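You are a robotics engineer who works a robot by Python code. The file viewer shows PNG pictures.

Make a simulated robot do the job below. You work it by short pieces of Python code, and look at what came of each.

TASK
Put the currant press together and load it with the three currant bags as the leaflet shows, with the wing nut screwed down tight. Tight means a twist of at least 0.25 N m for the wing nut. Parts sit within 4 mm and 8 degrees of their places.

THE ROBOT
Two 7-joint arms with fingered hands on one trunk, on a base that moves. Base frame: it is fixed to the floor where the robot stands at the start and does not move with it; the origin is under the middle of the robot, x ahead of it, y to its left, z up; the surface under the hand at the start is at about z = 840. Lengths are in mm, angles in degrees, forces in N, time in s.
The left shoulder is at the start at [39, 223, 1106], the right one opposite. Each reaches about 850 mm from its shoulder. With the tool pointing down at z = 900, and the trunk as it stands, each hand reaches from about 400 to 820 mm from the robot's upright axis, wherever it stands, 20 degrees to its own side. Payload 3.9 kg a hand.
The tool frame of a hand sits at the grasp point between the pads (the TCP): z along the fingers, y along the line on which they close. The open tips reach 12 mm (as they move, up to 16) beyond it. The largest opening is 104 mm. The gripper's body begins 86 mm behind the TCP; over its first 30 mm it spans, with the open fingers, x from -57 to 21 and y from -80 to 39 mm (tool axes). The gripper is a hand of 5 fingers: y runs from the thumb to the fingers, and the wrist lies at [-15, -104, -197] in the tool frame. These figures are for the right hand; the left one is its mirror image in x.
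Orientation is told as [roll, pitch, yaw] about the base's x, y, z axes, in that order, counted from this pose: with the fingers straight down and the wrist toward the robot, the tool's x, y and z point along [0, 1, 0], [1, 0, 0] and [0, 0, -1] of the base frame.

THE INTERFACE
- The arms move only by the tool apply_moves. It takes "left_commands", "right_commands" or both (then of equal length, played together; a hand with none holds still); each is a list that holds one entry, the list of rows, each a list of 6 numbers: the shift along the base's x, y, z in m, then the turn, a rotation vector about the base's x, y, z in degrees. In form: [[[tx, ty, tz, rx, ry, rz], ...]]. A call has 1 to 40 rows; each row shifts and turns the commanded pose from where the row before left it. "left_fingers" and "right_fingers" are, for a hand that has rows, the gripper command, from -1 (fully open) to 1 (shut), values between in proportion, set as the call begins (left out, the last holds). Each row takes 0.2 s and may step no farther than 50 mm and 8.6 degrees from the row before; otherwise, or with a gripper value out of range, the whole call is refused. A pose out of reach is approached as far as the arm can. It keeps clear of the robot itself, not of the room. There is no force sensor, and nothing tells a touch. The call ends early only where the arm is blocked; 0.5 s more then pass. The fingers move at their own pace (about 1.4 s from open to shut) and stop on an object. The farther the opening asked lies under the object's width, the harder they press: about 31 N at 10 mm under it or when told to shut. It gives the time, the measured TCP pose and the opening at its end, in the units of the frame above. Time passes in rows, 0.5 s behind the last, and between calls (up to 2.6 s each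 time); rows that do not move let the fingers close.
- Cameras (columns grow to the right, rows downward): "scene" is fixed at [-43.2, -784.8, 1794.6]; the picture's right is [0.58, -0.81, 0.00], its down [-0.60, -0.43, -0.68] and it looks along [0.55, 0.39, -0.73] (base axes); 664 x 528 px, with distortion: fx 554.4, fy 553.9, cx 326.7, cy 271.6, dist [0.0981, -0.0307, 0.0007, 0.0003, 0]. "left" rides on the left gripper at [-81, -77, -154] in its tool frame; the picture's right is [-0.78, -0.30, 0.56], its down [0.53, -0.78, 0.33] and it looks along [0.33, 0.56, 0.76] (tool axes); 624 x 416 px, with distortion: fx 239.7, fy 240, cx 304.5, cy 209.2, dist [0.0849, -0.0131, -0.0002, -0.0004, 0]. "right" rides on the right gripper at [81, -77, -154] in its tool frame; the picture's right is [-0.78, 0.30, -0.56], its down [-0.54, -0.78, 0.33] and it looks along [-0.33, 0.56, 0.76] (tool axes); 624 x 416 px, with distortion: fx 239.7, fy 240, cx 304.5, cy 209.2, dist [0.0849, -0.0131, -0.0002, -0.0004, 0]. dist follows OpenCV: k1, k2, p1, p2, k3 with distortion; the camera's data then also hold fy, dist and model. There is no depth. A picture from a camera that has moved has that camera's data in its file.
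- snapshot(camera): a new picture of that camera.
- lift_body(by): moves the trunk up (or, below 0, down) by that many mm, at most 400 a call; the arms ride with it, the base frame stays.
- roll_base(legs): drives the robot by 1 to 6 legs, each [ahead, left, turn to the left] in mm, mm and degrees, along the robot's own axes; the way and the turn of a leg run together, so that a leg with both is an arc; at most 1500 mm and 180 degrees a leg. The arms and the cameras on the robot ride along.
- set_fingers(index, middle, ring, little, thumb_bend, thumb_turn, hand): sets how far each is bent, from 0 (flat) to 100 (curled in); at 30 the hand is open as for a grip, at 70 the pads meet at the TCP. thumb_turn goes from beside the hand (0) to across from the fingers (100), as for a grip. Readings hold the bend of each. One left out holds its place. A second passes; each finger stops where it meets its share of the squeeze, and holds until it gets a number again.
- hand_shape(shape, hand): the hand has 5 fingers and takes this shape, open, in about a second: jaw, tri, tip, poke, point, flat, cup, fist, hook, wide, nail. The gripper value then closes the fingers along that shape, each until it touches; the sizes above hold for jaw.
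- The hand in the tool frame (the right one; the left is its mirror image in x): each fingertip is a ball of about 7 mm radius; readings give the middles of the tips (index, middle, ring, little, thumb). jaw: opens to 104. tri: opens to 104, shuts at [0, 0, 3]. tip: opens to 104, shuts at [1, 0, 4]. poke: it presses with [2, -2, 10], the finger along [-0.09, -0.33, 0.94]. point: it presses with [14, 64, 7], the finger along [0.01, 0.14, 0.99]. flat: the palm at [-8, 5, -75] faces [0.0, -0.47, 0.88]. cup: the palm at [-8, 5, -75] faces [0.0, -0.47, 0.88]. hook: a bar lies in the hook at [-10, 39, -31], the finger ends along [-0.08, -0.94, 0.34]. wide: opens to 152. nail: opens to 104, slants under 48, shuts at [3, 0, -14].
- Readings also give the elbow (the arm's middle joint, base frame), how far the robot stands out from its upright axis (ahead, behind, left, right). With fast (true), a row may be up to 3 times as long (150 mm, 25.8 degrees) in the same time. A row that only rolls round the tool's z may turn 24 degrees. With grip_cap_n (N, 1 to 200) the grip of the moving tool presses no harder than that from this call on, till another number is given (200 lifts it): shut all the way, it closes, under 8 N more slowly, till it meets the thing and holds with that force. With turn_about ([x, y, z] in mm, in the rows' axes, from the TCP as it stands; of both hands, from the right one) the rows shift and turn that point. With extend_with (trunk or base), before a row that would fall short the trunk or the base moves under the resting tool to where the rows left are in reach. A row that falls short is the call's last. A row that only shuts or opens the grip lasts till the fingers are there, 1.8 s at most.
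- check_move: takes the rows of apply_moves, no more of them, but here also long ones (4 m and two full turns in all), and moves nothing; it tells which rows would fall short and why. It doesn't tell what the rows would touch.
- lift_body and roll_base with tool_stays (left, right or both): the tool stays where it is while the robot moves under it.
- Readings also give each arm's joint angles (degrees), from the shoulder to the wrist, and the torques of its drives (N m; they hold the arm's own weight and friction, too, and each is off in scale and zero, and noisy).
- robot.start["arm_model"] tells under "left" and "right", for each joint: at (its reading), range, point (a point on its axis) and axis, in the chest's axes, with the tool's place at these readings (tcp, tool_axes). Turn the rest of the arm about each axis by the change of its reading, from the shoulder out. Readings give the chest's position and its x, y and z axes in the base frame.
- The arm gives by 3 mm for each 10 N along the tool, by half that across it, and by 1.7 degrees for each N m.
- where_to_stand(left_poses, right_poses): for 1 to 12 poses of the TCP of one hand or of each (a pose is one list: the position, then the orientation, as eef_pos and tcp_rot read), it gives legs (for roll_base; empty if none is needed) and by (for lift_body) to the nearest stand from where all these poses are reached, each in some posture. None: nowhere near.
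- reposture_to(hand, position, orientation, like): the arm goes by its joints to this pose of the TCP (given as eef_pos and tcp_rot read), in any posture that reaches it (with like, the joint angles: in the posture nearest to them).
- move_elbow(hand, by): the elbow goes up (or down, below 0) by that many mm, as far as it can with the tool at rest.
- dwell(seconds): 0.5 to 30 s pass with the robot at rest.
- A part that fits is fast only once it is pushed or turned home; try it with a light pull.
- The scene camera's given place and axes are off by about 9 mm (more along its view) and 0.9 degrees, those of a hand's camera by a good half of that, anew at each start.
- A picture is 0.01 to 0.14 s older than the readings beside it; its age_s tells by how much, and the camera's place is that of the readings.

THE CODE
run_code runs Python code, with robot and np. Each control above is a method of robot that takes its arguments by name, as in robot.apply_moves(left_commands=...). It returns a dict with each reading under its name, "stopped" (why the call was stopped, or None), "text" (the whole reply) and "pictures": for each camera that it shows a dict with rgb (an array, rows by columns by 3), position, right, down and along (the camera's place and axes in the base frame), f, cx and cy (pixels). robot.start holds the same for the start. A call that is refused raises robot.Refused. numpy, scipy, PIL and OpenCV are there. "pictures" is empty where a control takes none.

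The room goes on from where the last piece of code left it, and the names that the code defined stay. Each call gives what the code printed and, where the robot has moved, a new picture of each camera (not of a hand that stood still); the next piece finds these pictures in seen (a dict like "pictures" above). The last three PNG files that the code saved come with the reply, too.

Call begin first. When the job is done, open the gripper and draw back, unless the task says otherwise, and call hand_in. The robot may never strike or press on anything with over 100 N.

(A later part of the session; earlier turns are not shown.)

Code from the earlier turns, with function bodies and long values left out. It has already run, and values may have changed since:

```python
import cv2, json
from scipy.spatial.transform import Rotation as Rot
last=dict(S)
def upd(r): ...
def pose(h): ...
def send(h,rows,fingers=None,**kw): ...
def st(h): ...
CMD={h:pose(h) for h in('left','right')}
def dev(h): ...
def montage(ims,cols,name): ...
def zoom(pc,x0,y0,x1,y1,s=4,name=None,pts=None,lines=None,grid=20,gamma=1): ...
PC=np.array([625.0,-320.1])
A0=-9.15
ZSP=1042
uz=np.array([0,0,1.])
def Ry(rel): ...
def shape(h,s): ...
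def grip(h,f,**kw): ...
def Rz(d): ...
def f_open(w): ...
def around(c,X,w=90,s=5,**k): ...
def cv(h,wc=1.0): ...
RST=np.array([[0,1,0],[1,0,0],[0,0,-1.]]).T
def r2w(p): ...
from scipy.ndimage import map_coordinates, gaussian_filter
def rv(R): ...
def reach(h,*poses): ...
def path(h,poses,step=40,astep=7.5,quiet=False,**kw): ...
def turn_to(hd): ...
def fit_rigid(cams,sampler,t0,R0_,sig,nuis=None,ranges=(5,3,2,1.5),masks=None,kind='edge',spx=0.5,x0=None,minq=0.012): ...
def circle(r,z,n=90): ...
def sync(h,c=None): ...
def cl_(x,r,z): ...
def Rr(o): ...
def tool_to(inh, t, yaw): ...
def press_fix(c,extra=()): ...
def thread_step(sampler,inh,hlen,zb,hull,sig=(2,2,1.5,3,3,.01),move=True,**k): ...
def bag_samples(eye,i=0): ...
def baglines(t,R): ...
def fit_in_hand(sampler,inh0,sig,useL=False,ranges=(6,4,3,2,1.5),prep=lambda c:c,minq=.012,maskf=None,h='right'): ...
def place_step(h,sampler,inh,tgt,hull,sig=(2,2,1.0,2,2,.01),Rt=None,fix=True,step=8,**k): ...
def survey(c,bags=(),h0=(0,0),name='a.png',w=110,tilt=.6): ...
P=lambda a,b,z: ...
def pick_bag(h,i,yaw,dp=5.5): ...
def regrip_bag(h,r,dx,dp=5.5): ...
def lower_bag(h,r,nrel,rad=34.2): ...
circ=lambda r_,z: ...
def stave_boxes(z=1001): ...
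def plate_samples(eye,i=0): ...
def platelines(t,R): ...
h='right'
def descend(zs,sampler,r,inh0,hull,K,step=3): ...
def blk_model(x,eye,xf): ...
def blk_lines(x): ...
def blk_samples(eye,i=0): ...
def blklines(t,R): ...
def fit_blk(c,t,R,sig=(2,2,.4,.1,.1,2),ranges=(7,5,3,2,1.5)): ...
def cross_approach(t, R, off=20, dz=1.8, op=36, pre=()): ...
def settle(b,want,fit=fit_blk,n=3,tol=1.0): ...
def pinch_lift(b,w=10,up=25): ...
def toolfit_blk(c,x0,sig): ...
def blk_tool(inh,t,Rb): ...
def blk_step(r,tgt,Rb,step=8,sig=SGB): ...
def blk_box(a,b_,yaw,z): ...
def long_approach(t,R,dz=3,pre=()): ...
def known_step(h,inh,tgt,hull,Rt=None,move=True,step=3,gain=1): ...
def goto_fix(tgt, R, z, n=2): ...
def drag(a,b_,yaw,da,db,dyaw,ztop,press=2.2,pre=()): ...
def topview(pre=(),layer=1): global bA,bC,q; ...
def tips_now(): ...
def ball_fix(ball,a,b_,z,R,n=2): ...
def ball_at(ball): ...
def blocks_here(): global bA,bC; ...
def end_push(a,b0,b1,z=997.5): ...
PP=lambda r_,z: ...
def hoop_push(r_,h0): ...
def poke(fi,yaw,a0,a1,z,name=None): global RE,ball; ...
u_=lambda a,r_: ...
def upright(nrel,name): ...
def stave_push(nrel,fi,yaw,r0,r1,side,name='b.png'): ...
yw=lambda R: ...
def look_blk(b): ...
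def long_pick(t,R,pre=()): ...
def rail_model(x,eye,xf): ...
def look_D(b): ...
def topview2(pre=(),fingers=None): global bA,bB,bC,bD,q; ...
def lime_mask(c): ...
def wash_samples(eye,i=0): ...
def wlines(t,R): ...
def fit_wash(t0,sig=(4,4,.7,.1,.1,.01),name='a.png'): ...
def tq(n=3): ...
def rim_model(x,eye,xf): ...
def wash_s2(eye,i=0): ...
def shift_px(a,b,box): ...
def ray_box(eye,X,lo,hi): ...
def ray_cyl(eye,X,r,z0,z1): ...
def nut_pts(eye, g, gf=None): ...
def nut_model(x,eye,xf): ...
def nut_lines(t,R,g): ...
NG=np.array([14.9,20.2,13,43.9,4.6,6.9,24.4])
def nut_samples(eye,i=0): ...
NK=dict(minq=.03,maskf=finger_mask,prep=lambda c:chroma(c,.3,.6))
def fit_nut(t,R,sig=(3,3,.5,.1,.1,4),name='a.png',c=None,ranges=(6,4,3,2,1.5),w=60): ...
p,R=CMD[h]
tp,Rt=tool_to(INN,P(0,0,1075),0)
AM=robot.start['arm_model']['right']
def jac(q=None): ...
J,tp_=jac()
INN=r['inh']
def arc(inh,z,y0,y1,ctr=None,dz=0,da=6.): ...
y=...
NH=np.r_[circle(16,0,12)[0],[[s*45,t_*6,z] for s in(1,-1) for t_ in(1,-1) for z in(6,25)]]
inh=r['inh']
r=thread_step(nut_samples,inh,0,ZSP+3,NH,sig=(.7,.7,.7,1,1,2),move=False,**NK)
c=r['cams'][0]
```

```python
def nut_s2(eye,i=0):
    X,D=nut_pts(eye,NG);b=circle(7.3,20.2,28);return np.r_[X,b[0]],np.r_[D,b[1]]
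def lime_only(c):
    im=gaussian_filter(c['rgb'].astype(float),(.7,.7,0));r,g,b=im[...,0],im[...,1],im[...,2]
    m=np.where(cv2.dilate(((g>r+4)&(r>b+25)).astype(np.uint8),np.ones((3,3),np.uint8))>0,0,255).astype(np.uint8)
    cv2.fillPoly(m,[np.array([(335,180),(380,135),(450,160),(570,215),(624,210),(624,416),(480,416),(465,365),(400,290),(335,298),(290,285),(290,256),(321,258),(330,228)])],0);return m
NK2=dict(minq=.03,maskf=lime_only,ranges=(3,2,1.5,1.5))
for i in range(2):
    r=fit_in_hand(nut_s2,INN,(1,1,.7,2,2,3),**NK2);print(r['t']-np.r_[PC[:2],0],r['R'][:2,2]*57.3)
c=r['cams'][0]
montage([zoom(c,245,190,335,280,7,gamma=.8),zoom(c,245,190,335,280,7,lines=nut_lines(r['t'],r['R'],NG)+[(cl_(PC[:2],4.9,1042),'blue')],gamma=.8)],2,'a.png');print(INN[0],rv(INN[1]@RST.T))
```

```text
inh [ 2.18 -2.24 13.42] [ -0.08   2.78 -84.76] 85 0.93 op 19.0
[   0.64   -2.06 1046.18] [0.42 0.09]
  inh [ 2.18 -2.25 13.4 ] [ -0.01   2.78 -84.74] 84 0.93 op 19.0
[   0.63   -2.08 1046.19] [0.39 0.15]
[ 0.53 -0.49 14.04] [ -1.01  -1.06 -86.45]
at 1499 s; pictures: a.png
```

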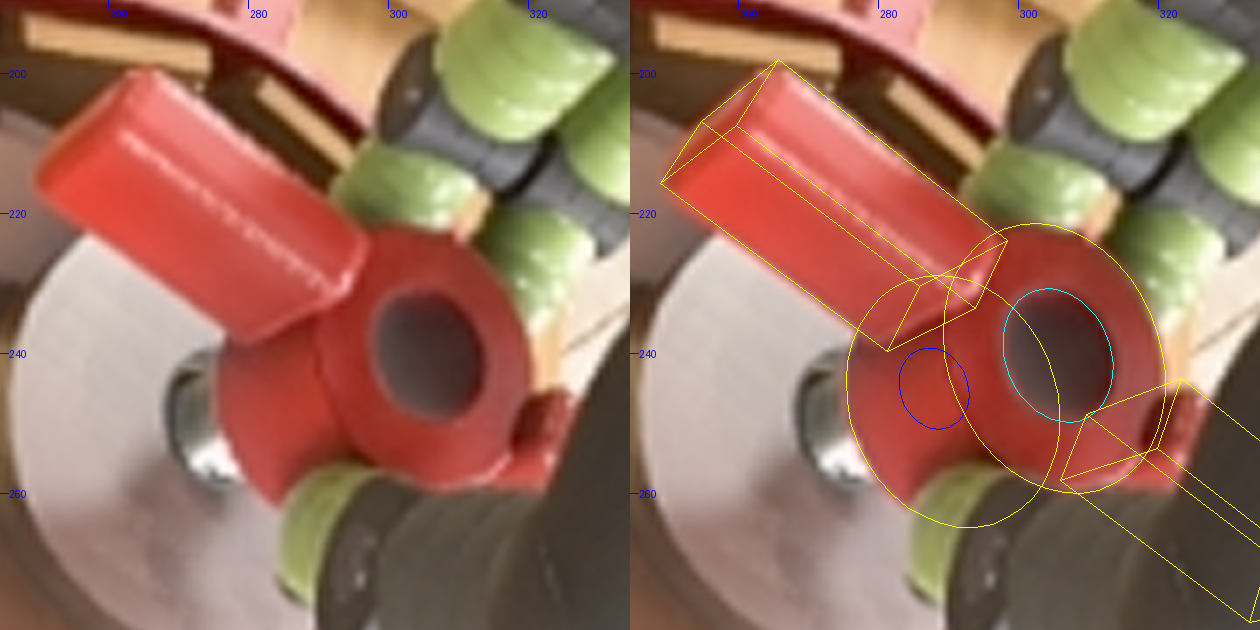

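```python
inh=r['inh']
for it in range(2):
    r=thread_step(nut_s2,inh,0,ZSP+2,NH,sig=(.7,.7,.5,1,1,2),**NK2);send(h,[[0]*6]*2);inh=r['inh']
    if np.abs(r['e'][:2]).max()<.7: break
def wrench(T,T0):
    # external wrench on the hand (N, N m) from a change of the drives' torques
    J=jac()[0];sg=np.array([.5,.6,.5,.45,.07,.08,.06]);pr=np.array([20,20,20,.4,.4,1.0])
    A_=np.r_[J/sg[:,None],np.diag(1/pr)];w=np.linalg.lstsq(A_,np.r_[-(np.array(T)-T0)/sg,np.zeros(6)],rcond=None)[0];return w
T0_=tq(3);p,R=CMD[h]
for dz in (0,4,7,10,13):
    if dz: path(h,[(p-[0,0,dz],R)],step=1.5,quiet=True)
    T=tq(2);r=fit_in_hand(nut_s2,inh,(1,1,1,2,2,2),**NK2);w=wrench(T,T0_);print(dz,r['t']-np.r_[PC[:2],0],r['R'][:2,2]*57.3,'w',w)
    if w[2]>3.5 or abs(r['inh'][0][2]-inh[0][2])>1.5: break
c=r['cams'][0]
montage([zoom(c,245,190,335,280,7,gamma=.8),zoom(c,245,190,335,280,7,lines=nut_lines(r['t'],r['R'],NG)+[(cl_(PC[:2],4.9,1042),'blue')],gamma=.8)],2,'a.png')
```

```text
inh [ 2.4  -2.53 13.07] [  0.2    3.74 -85.26] 87 0.93 op 19.0
  press [ 0.45  0.16 -0.25  0.03 -0.01 -0.  ] [27, 43] 0.96 hoop off [-0.09 -2.15 -0.79]
  bore-spindle [-0.11 -2.36  4.76] tilt [1.12 0.68]
  inh [ 2.59 -2.59 12.77] [  0.22   3.86 -84.47] 85 0.88 op 19.1
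  press [ 0.79  0.31 -0.82  0.03 -0.01  0.  ] [30, 45] 0.95 hoop off [ 0.02 -1.88 -1.27]
  bore-spindle [-0.12  0.55  2.9 ] tilt [ 0.02 -0.13]
  inh [ 2.92 -2.86 12.73] [ -0.14   5.12 -84.05] 87 0.94 op 19.6
0 [   0.97    0.18 1043.85] [1.09 0.39] w [-0.52 -0.47  0.2  -0.09 -0.04 -0.1 ]
  inh [ 3.05 -3.19 12.51] [ -0.22   7.57 -84.19] 86 0.94 op 19.6
4 [  -0.42    0.54 1041.24] [3.15 1.15] w [-0.91 -0.59  2.84 -0.1   0.05 -0.03]
  inh [ 3.23 -3.72 12.4 ] [  0.43   6.17 -84.91] 84 0.87 op 19.6
7 [  -0.38   -1.2  1038.69] [1.71 1.22] w [-2.1  -1.04  2.66 -0.1   0.11  0.02]
  inh [ 3.34 -3.86 11.75] [  0.92   6.05 -84.46] 85 0.87 op 20.2
10 [  -0.65   -1.02 1036.86] [1.33 1.47] w [-0.46 -2.32  6.6  -0.06  0.09  0.04]
at 1509 s; pictures: scene, right, a.png
```

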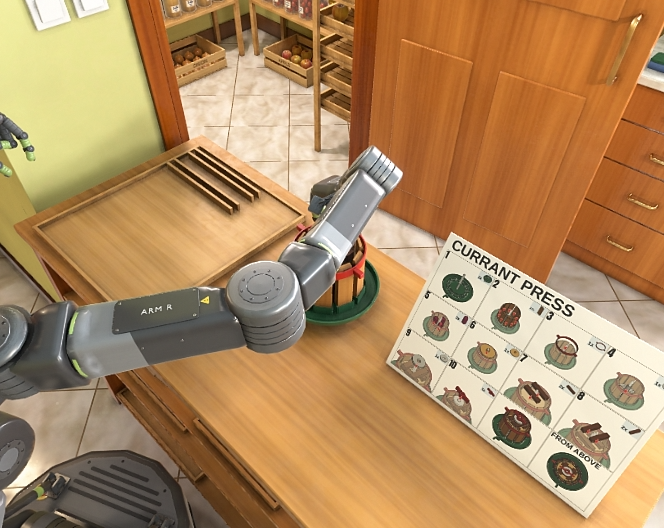

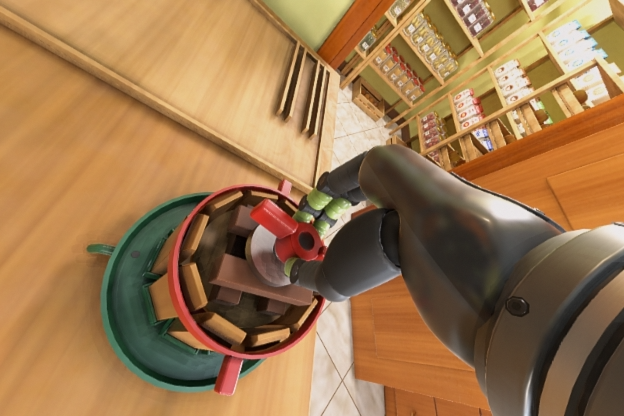

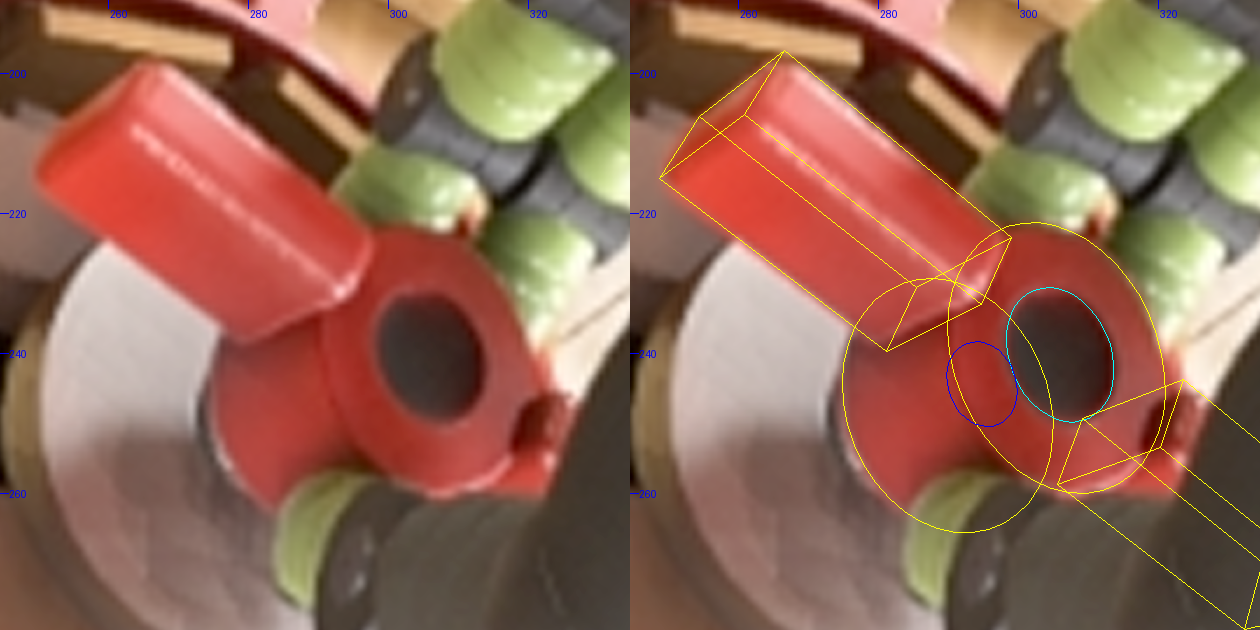

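```python
AX=np.r_[PC[:2]+[.4,.1],0]
def turn_rows(da,dz=0,p=None,R=None,st=6.):
    if p is None: p,R=CMD[h]
    n=max(1,int(np.ceil(abs(da)/st)));return [(AX+Rz(da*k/n)@(p-AX)+[0,0,dz*k/n],Rz(da*k/n)@R) for k in range(1,n+1)]
def nyaw(R): return np.degrees(np.arctan2(R[1,0],R[0,0]))-A0
def screw_step(r,da,dz,gain=.6):
    c=r['cams'][0];Pm,Rm=c['tcp'];dR=Rot.from_rotvec(gain*np.cross(r['R'][:,2],uz)).as_matrix()
    p,R=CMD[h];p=p+(r['t']+dR@(Pm-r['t'])-Pm)+gain*.5*(AX-r['t'])*[1,1,0];R=dR@R
    path(h,turn_rows(da,dz,p,R),astep=8.3,quiet=True)
    r=fit_in_hand(nut_s2,r['inh'],(1,1,1,2,2,4),**{**NK2,'ranges':(4,3,2,1.5)})
    print('  nut',r['t']-AX,'yaw',round(nyaw(r['R']),1),'tilt',r['R'][:2,2]*57.3,'dev',dev(h)[0],'tq',last['right_joint torques']);return r
print(nyaw(r['R']))
for i in range(3):
    r=screw_step(r,-30,-.4)
    if abs(rv(r['inh'][1]@RST.T)[2]+85)>8 or np.abs(r['R'][:2,2]*57.3).max()>5: break
c=r['cams'][0]
montage([zoom(c,245,190,335,280,7,gamma=.8),zoom(c,245,190,335,280,7,lines=nut_lines(r['t'],r['R'],NG)+[(cl_(PC[:2],4.9,1042),'blue')],gamma=.8)],2,'a.png')
```

```text
164.48284098097855
right [ 627.5 -320.5 1051.6] [-3.  -3.3 41.4] dev [-0.99 -0.5   5.56] [0.1  0.36 0.54] op 20.0 q [ 111   73 -108   79  110  -54  -27]
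  inh [ 3.54 -4.22 11.19] [  1.11   6.83 -86.41] 84 0.89 op 20.0
  nut [  -2.97   -0.7  1039.32] yaw 136.9 tilt [1.78 0.43] dev [-0.99 -0.5   5.56] tq [7.2, -4.34, 8.26, 0.32, 0.28, 1.76, 0.15]
  inh [ 3.66 -4.37 10.67] [  0.82   7.47 -86.75] 84 0.85 op 20.0
  nut [  -2.74    0.61 1039.21] yaw 107.0 tilt [ 0.82 -0.62] dev [-2.14 -0.45  4.08] tq [6.29, -5.21, 8.01, 0.04, -0.15, 1.59, 0.3]
  inh [ 3.54 -4.54 10.72] [  1.09   8.64 -86.92] 84 0.85 op 20.0
  nut [  -1.84    2.01 1037.95] yaw 77.5 tilt [ 0.99 -1.64] dev [-1.29  1.75  4.43] tq [6.79, -5.17, 8.44, -0.68, -0.71, 1.59, 0.37]
at 1514 s; pictures: scene, right, a.png
```

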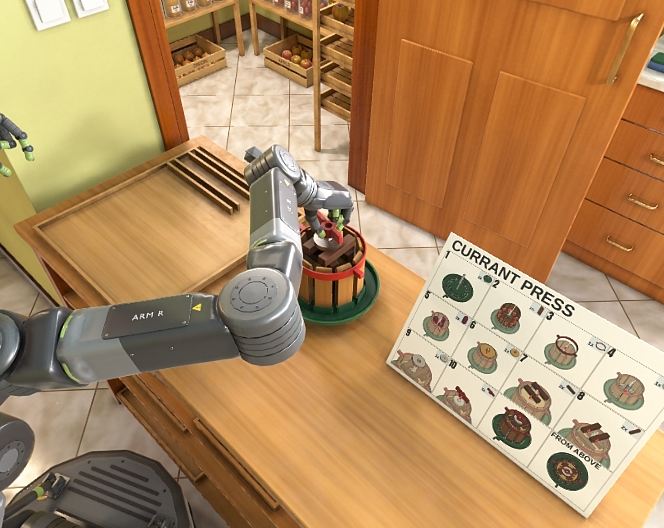

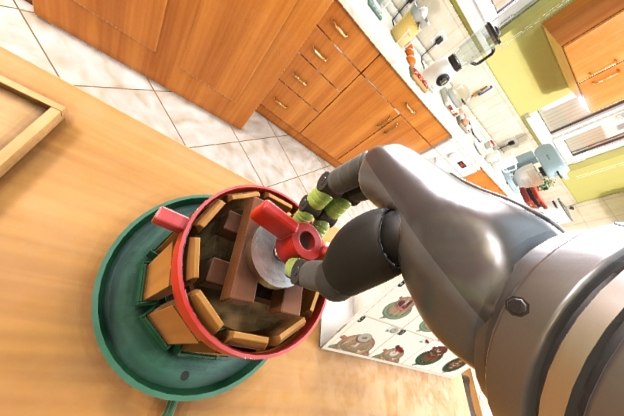

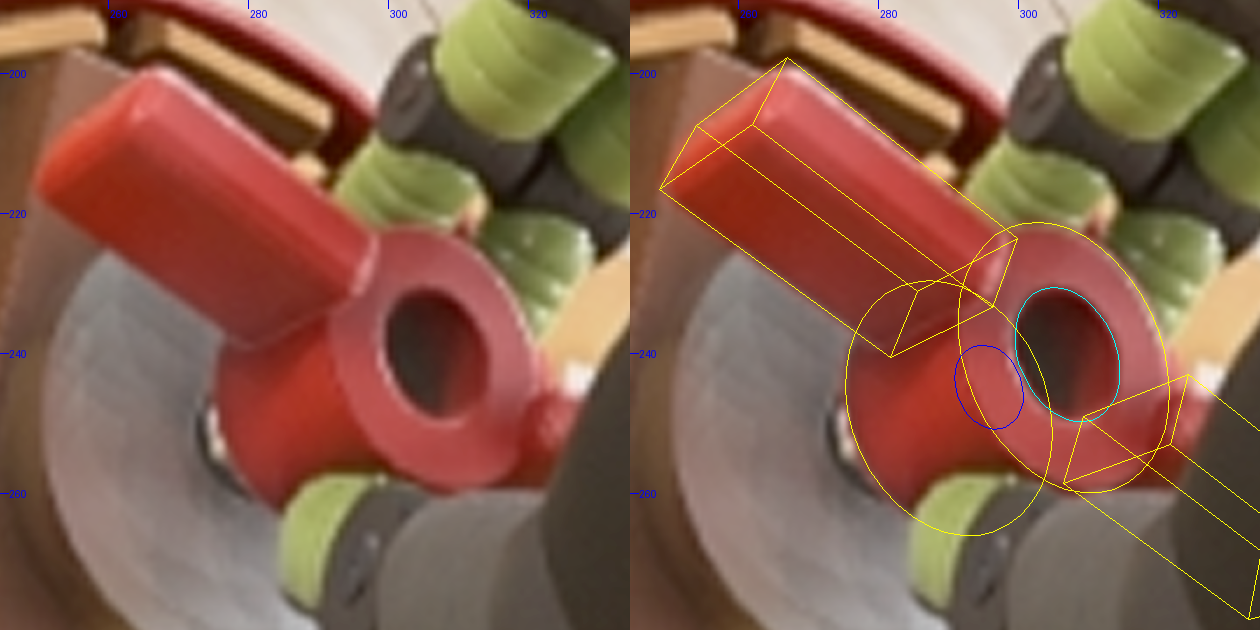

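```python
ps=(r2w((500,-140,1060)),Rr((-42,-5,-5)))
print(reach('left',ps));path('left',[ps],step=30);send('left',[[0]*6]*2)
cl=cv('left',wc=0);print(cl['position'],np.linalg.norm(cl['position']-P(0,0,1040)))
around(cl,P(0,0,1035),w=45,s=8,name='a.png',gamma=.8);
```

```text
True
left [ 518.9  -15.2 1061.3] [-42.1  -5.    9.2] dev [ 3.53 -1.73  1.3 ] [-0.1  -0.02 -0.01] op 40.0 q [ 76  16 -72 100  42 -59  93]
[ 423.77   11.01 1218.23] 426.48923480203484
at 1517 s; pictures: scene, left, a.png
```

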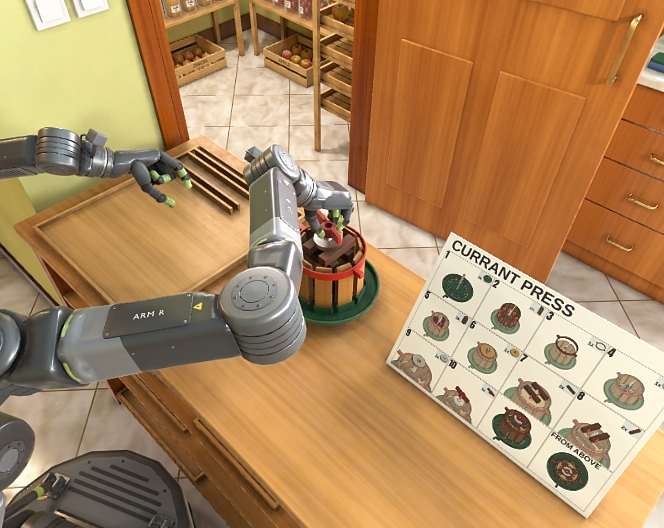

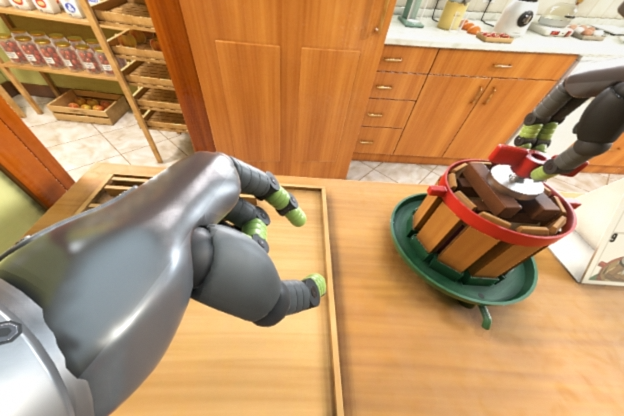

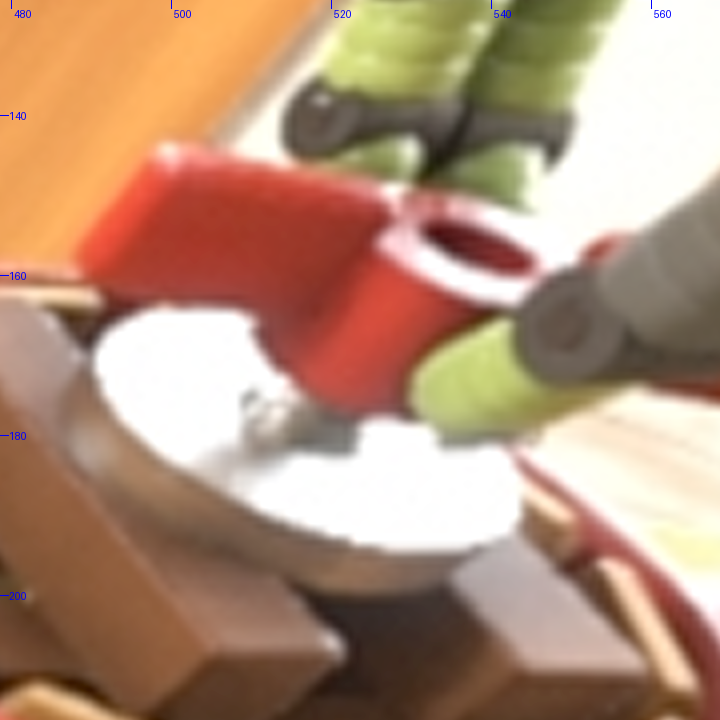

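```python
ps=(r2w((520,-205,1020)),Rr((-56,-8,-8)))
if reach('left',ps): path('left',[ps],step=25)
send('left',[[0]*6]*2)
def left_mask(c):
    im=gaussian_filter(c['rgb'].astype(float),(.7,.7,0));r,g,b=im[...,0],im[...,1],im[...,2]
    bad=((g>r+4)&(r>b+25))|((im.max(2)-im.min(2)<0.22*im.max(2))&(im.max(2)<120));return np.where(cv2.dilate(bad.astype(np.uint8),np.ones((3,3),np.uint8))>0,0,255).astype(np.uint8)
def wash_top(eye,i=0):
    X,D=circle(29.26,0,70);k=((eye-X)[:,:2]*X[:,:2]).sum(1)>-.35*np.hypot(*eye[:2])*29;return X[k],D[k]
def left_view():
    cl=cv('left',wc=0);g=fit_rigid([cl],wash_top,AX+[0,0,ZW],np.eye(3),(2,2,2,.3,.3,.01),masks=[left_mask(cl)],ranges=(4,3,2,1.5),minq=.06);cl['woff']=g['x'][:3];return cl
ZW=1022.4
cl=left_view();print(cl['position'],np.linalg.norm(cl['position']-P(0,0,1040)),cl['woff'])
cl2_=dict(cl);cl2_['position']=cl['position']-cl['woff']
c=cv(h,wc=0)
g=fit_rigid([c,cl2_],nut_s2,AX+[0,0,1035],Rz(A0+77.5),(.7,.7,3,3,3,3),nuis=[.7,.2],masks=[lime_only(c),left_mask(cl)],ranges=(4,3,2,1.5),minq=.04)
print(g['t']-AX,nyaw(g['R']),g['R'][:2,2]*57.3,g['x'][6:],[len(m[0]) for m in g['M']],g['inl'])
L=nut_lines(g['t'],g['R'],NG)+[(cl_(AX,29.26,ZW),'blue')]
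montage([around(cl2_,P(0,0,1040),w=55,s=6,lines=L,gamma=.8),around(c,P(0,0,1040),w=55,s=6,lines=L,gamma=.8)],2,'a.png')
```

```text
left [ 552.9  -73.6 1020.8] [-56.   -7.9   6.4] dev [ 2.2  -2.02  0.8 ] [-0.01  0.1   0.2 ] op 40.0 q [ 65   9 -72  87  34 -36  92]
[ 448.67   -6.07 1157.61] 378.86918919189117 [-0.35  1.5  -0.31]
[  -0.25    0.25 1034.92] 74.49848155005252 [ 1.66 -1.98] [-0.01 -0.12  1.41 -0.02  0.03 -0.12] [84, 95] 0.7430167597765364
at 1519 s; pictures: scene, left, a.png
```

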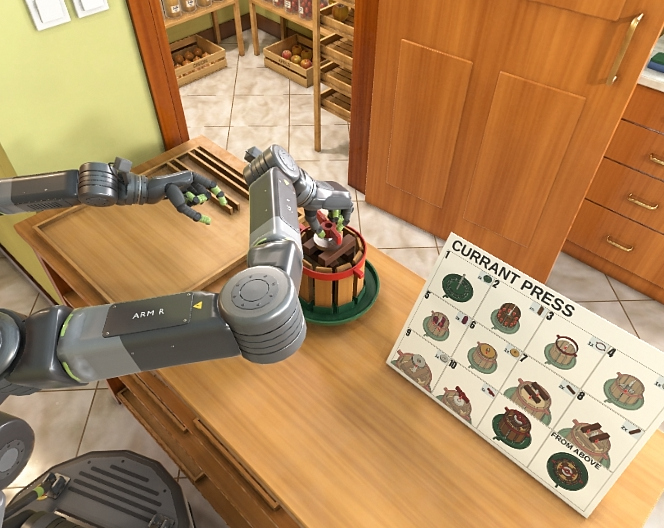

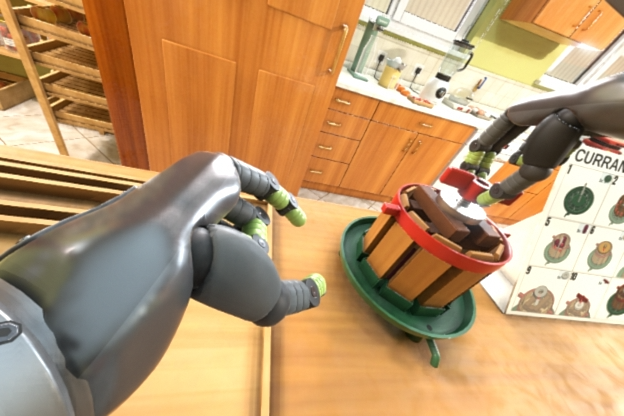

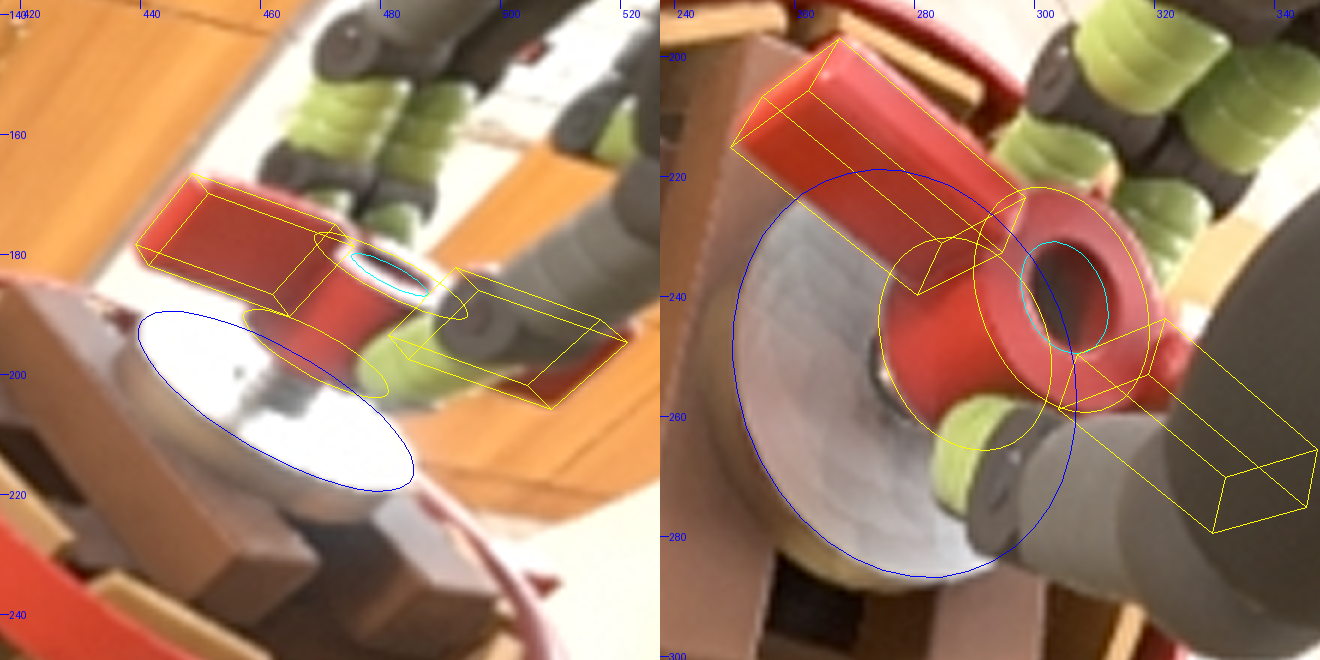

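```python
def nut_left(z,yaw,show=None,tl=1.5,useR=False):
    cl=left_view();q=dict(cl);q['position']=cl['position']-cl['woff'];cams=[q];masks=[left_mask(cl)]
    if useR: c=cv(h,wc=0);cams.append(c);masks.append(lime_only(c))
    g=fit_rigid(cams,nut_s2,AX+[0,0,z],Rz(A0+yaw),(.3,.3,2,tl,tl,6),nuis=[.1,.8][:len(cams)],masks=masks,ranges=(3,2,1.5),minq=.05);g['yaw']=nyaw(g['R']);g['gap']=g['t'][2]-ZW;g['cams']=cams
    print('  gap',round(g['gap'],2),'yaw',round(g['yaw'],1),'tilt',g['R'][:2,2]*57.3,g['n'],round(g['inl'],2),'woff',cl['woff'])
    if show is not None: show.append(around(q,P(0,0,1040),w=45,s=5,lines=nut_lines(g['t'],g['R'],NG),gamma=.8,grid=0))
    return g
ims=[];g=nut_left(1035,76,ims)
for i in range(3):
    path(h,turn_rows(-30,-.2),astep=8.3);g=nut_left(g['t'][2],g['yaw']-30,ims);print(last['right_joint torques'])
montage(ims,2,'a.png')
```

```text
gap 12.57 yaw 74.7 tilt [-0.1  -0.77] 98 0.71 woff [-0.39  1.53 -0.25]
right [ 624.4 -321.2 1048.3] [ -3.8  -4.7 -48.7] dev [-1.42  3.25  3.13] [ 0.46 -0.23  0.39] op 20.5 q [ 113   58 -113   89   60  -91   92]
  gap 13.13 yaw 43.3 tilt [-1.42  3.08] 100 0.93 woff [-0.52  0.66  0.33]
[7.57, -3.29, 7.09, -3.11, -1.34, 1.11, 0.43]
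right [ 623.7 -320.2 1048.9] [ -3.9  -4.6 -78.8] dev [0.16 3.87 3.93] [ 0.36 -0.31  0.28] op 20.5 q [ 110   47 -113   74   68 -106  112]
  gap 13.04 yaw 13.2 tilt [-0.12  3.84] 101 0.82 woff [-0.44  0.72  0.14]
[8.56, -1.7, 5.8, -3.41, -0.99, 0.57, 0.41]
right [ 620.7 -317.9 1048.1] [  -4.1   -4.8 -108.7] dev [-1.05  4.69  3.33] [ 0.04 -0.2   0.36] op 20.9 q [ 106   35 -114   49   80 -116  126]
  gap 13.03 yaw -17.5 tilt [ 1.84 -2.04] 56 0.73 woff [-0.7   0.85  0.61]
[10.53, -0.44, 3.96, -3.83, -1.03, 0.03, 0.26]
at 1524 s; pictures: scene, right, a.png
```

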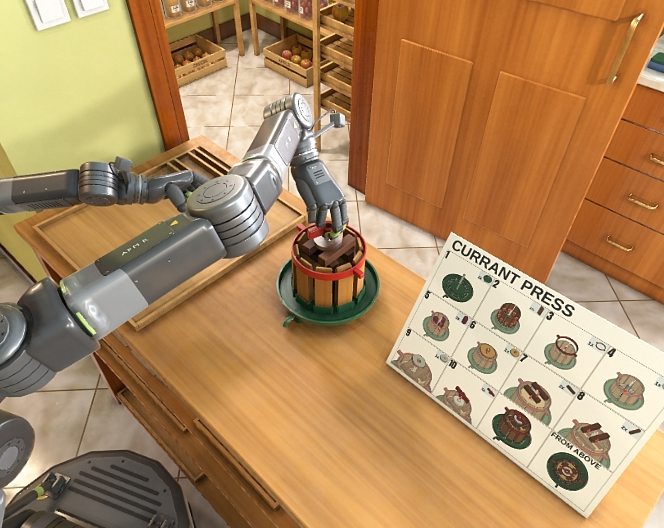

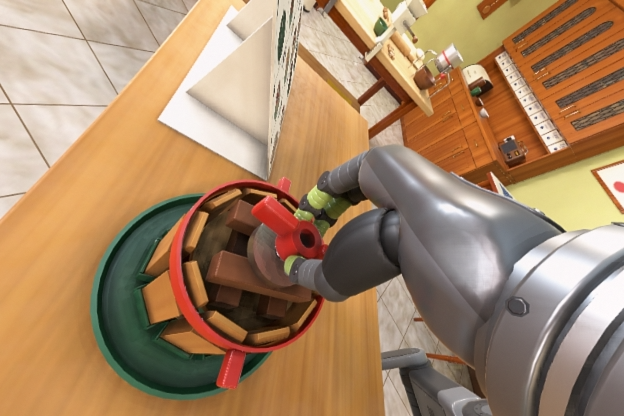

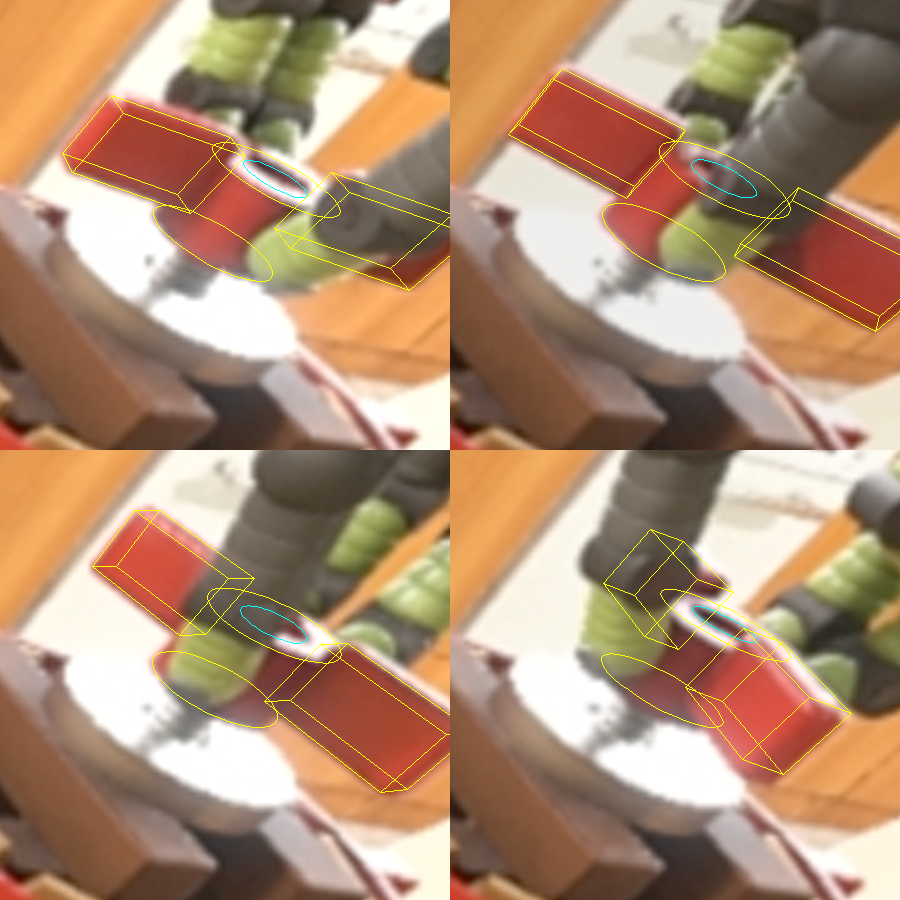

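```python
p,R=CMD[h];path(h,[(p+[-.5,3.5,2.0],R)],step=1.5);T1=tq(2);ims=[]
g=nut_left(1035,-17,ims,tl=3,useR=True)
r=fit_in_hand(nut_s2,r['inh'],(1,1,1,2,2,4),**NK2)
p,R=CMD[h];path(h,[(p+[0,0,4.5],R)],step=1.5);T2=tq(2);print(wrench(T2,T1))
g=nut_left(1036,-17,ims,tl=3,useR=True)
r=fit_in_hand(nut_s2,r['inh'],(1,1,1,2,2,4),**NK2)
ims+=[around(c_,P(0,0,1040),w=45,s=5,gamma=.8,grid=0) for c_ in g['cams']]
montage(ims,2,'a.png');press_fix(r['cams'][0],[r['t']+NH@r['R'].T]);
```

```text
right [ 620.9 -317.4 1048.3] [  -4.3   -4.9 -108.8] dev [-0.35  1.69  1.53] [0.01 0.02 0.25] op 19.8 q [ 106   35 -116   49   81 -116  126]
  gap 12.02 yaw -19.3 tilt [-1.01 -2.33] 156 0.67 woff [-0.61  1.02  0.66]
  inh [ 4.86 -3.34 10.55] [  2.71  10.61 -82.19] 85 0.89 op 19.5
right [ 623.  -316.7 1050.5] [  -4.4   -4.8 -108.8] dev [ 1.75  2.39 -0.77] [0.13 0.09 0.24] op 19.5 q [ 106   35 -116   49   81 -116  127]
[ 0.    1.65 -9.11  0.01 -0.13  0.18]
  gap 12.2 yaw -19.4 tilt [-0.76 -1.7 ] 153 0.75 woff [-0.77  1.36  0.24]
  inh [ 4.75 -3.87 11.33] [  3.23  10.46 -81.71] 86 0.87 op 19.5
  press [-0.95  0.46  0.22  0.03 -0.03 -0.  ] [24, 45] 0.94 hoop off [-1.12 -2.64 -0.02]
at 1527 s; pictures: scene, a.png
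```

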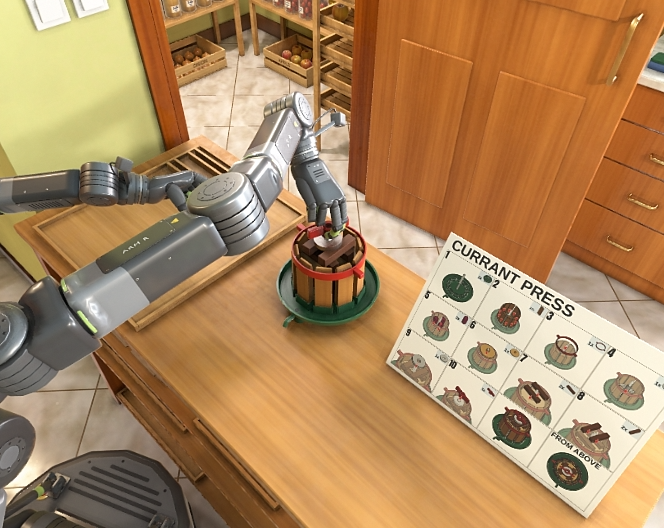

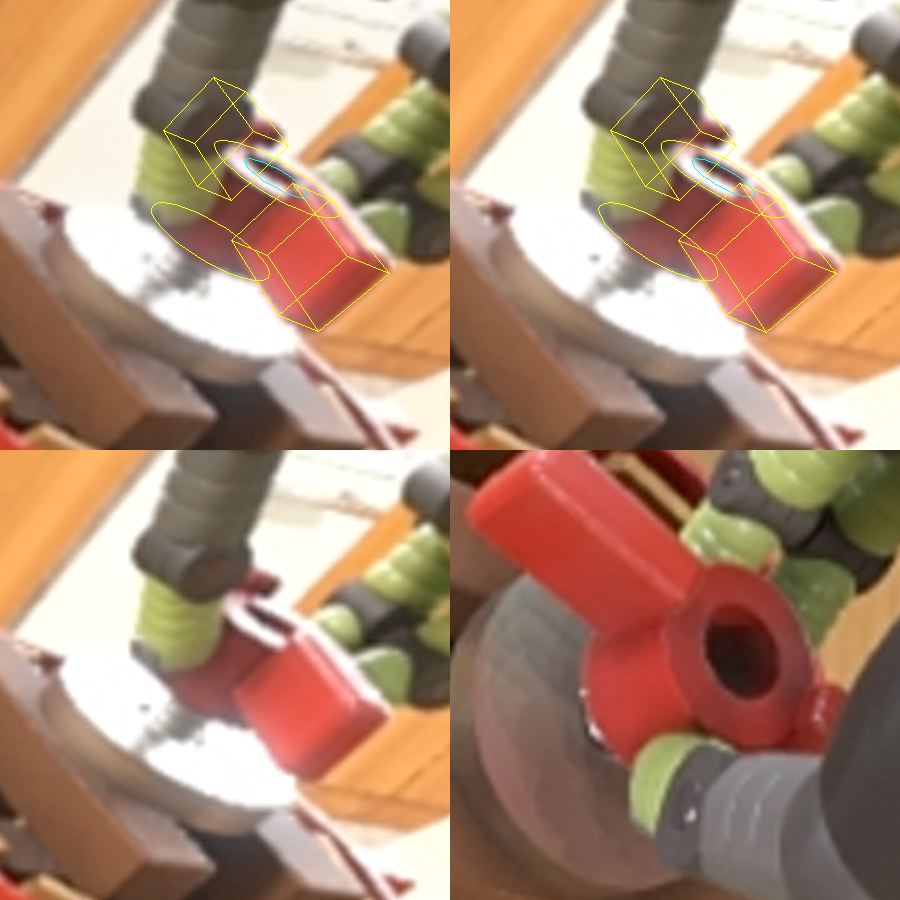

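```python
g0=g
p,R=CMD[h];path(h,[(p+[.5,1,3],R)],step=1.5);T3=tq(2);print(wrench(T3,T2))
g=nut_left(1035,-19,None,tl=3,useR=True)
r=fit_in_hand(nut_s2,r['inh'],(1,1,1,2,2,4),**NK2)
montage([around(c_,P(0,0,1040),w=40,s=6,gamma=.8,grid=10) for c_ in g0['cams']+g['cams']],2,'a.png')
```

```text
right [ 622.8 -317.2 1051.5] [  -4.3   -4.9 -108.9] dev [ 1.05  0.89 -2.77] [0.01 0.02 0.15] op 18.7 q [ 108   34 -119   49   84 -116  127]
[-1.8  -2.19  0.93  0.11 -0.25  0.  ]
  gap 11.83 yaw -18.8 tilt [-0.96 -2.25] 157 0.73 woff [-0.48  1.12  0.1 ]
  inh [ 5.02 -4.35 12.8 ] [  3.04  11.31 -82.08] 87 0.91 op 17.8
at 1529 s; pictures: scene, a.png
```

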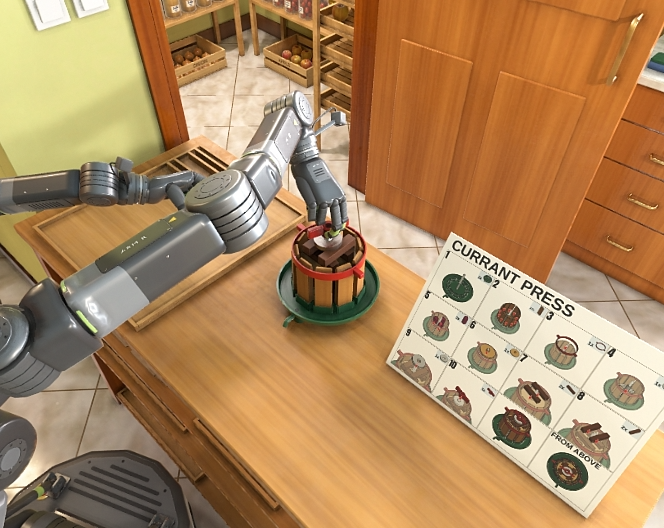

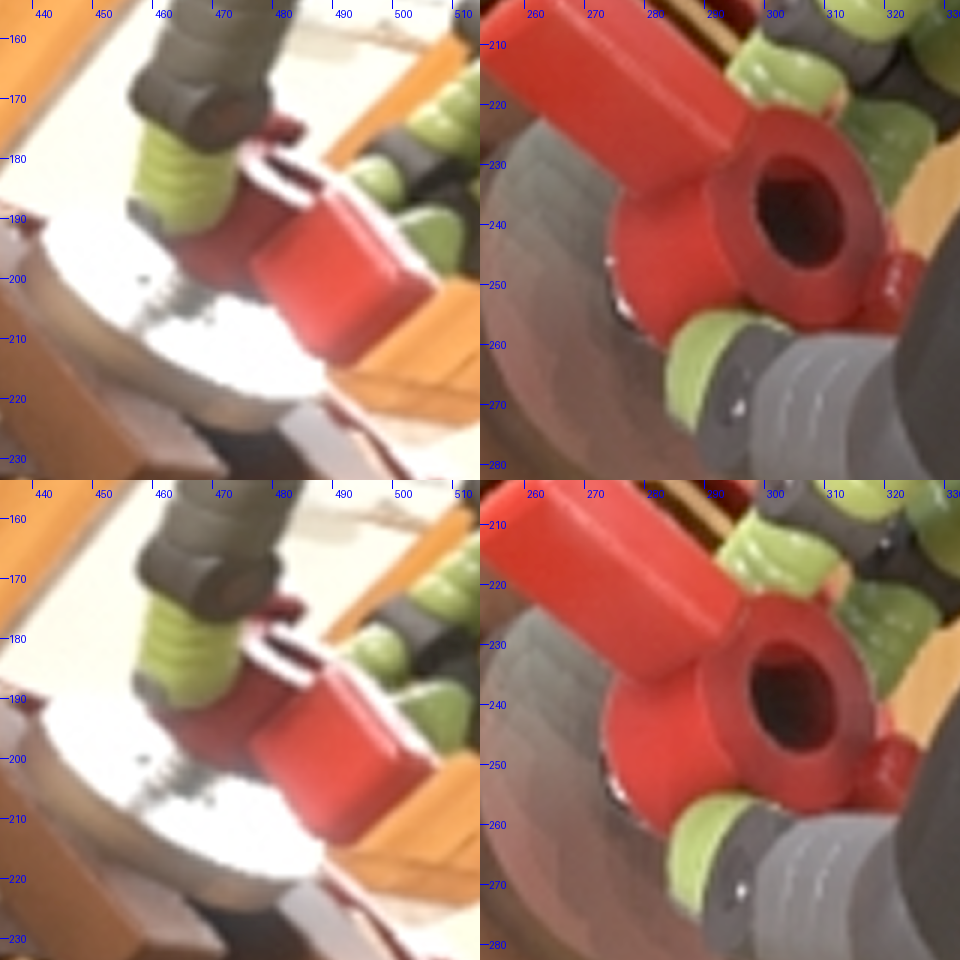

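```python
p,R=CMD[h];path(h,[(p-[0,0,3],R)],step=1.5,quiet=True)
grip(h,f_open(50));p,R=CMD[h];path(h,[(p+[0,0,45],R)],step=10);send(h,[[0]*6])
ims=[];g=nut_left(1034.4,-19,ims,tl=3,useR=True);ims.append(around(g['cams'][1],P(0,0,1040),w=45,s=5,lines=nut_lines(g['t'],g['R'],NG),gamma=.8,grid=0))
montage(ims,2,'a.png')
```

```text
right opening 50.4 bend [51.0, 50.0, 95.0, 96.0, 51.0, 100.0] tips [[8.9, 32.2, 4.4], [-9.1, 33.1, 3.2], [-24.9, -7.2, -55.8], [-36.3, -8.2, -61.6], [0.4, -33.1, 3.3]]
right [ 622.6 -318.4 1095.4] [  -4.2   -4.9 -108.8] dev [ 0.85 -0.31 -0.87] [-0.03 -0.07  0.26] op 50.4 q [ 114   32 -126   46   88 -116  123]
  gap 12.18 yaw -19.0 tilt [-0.15 -1.44] 203 0.73 woff [-0.69  1.54  0.11]
at 1534 s; pictures: scene, right, a.png
```

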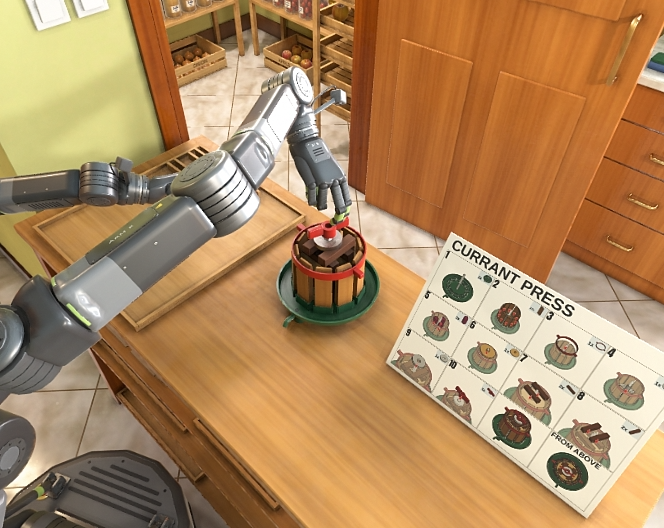

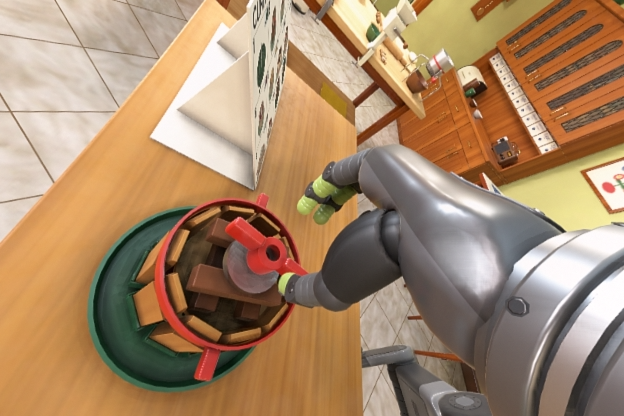

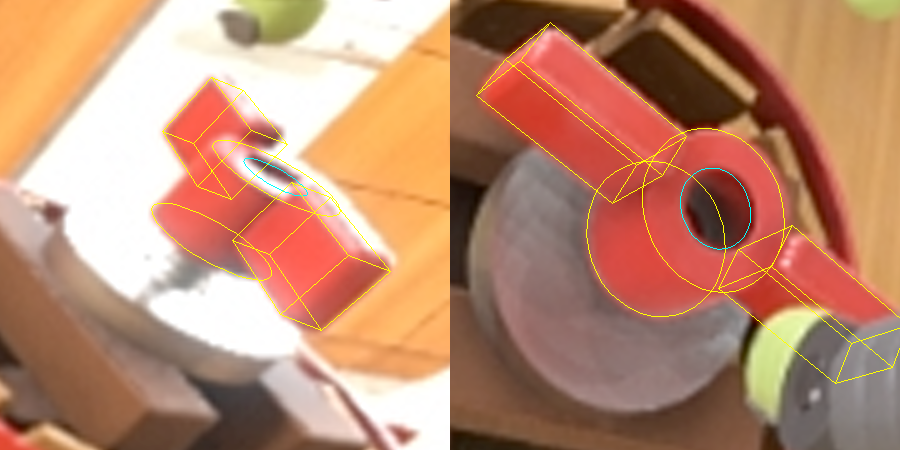

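```python
path(h,[(P(0,0,1110),Ry(-95)),(P(0,0,1110),Ry(-50)),(P(0,0,1110),Ry(-5))],astep=8)
upd(robot.move_elbow(hand=h,by=-65));shape(h,'poke');send(h,[[0]*6]*2);st(h);print(tips_now(),last['right_bend'])
c=cv(h,wc=0);sync(h,c);cl=cv('left',wc=0)
around(cl,pose(h)[0],w=70,s=5,name='a.png',gamma=.8,pts=c['tcp'][0]+tips_now()@c['tcp'][1].T);
```

```text
right [ 625.6 -318.9 1109.6] [  0.1   0.  -14.1] dev [ 0.6  1.2 -0.4] [ 0.1  -0.02  0.05] op 50.4 q [ 130   66 -121   90   76  -71   53]
right [ 625.9 -319.9 1109.8] [  0.1   0.1 -14.2] open 0.0 q [ 98.9  68.3 -79.   90.5  64.6 -83.5  48.5] t 1541.6
[[  2.1   0.6   3.5]
 [ -9.5  -4.9 -46.9]
 [-24.1  -6.5 -55.1]
 [-38.2  -7.5 -60.7]
 [  6.5  -3.2 -40.6]] [71.0, 93.0, 95.0, 96.0, 100.0, 100.0]
at 1542 s; pictures: scene, right, a.png
```

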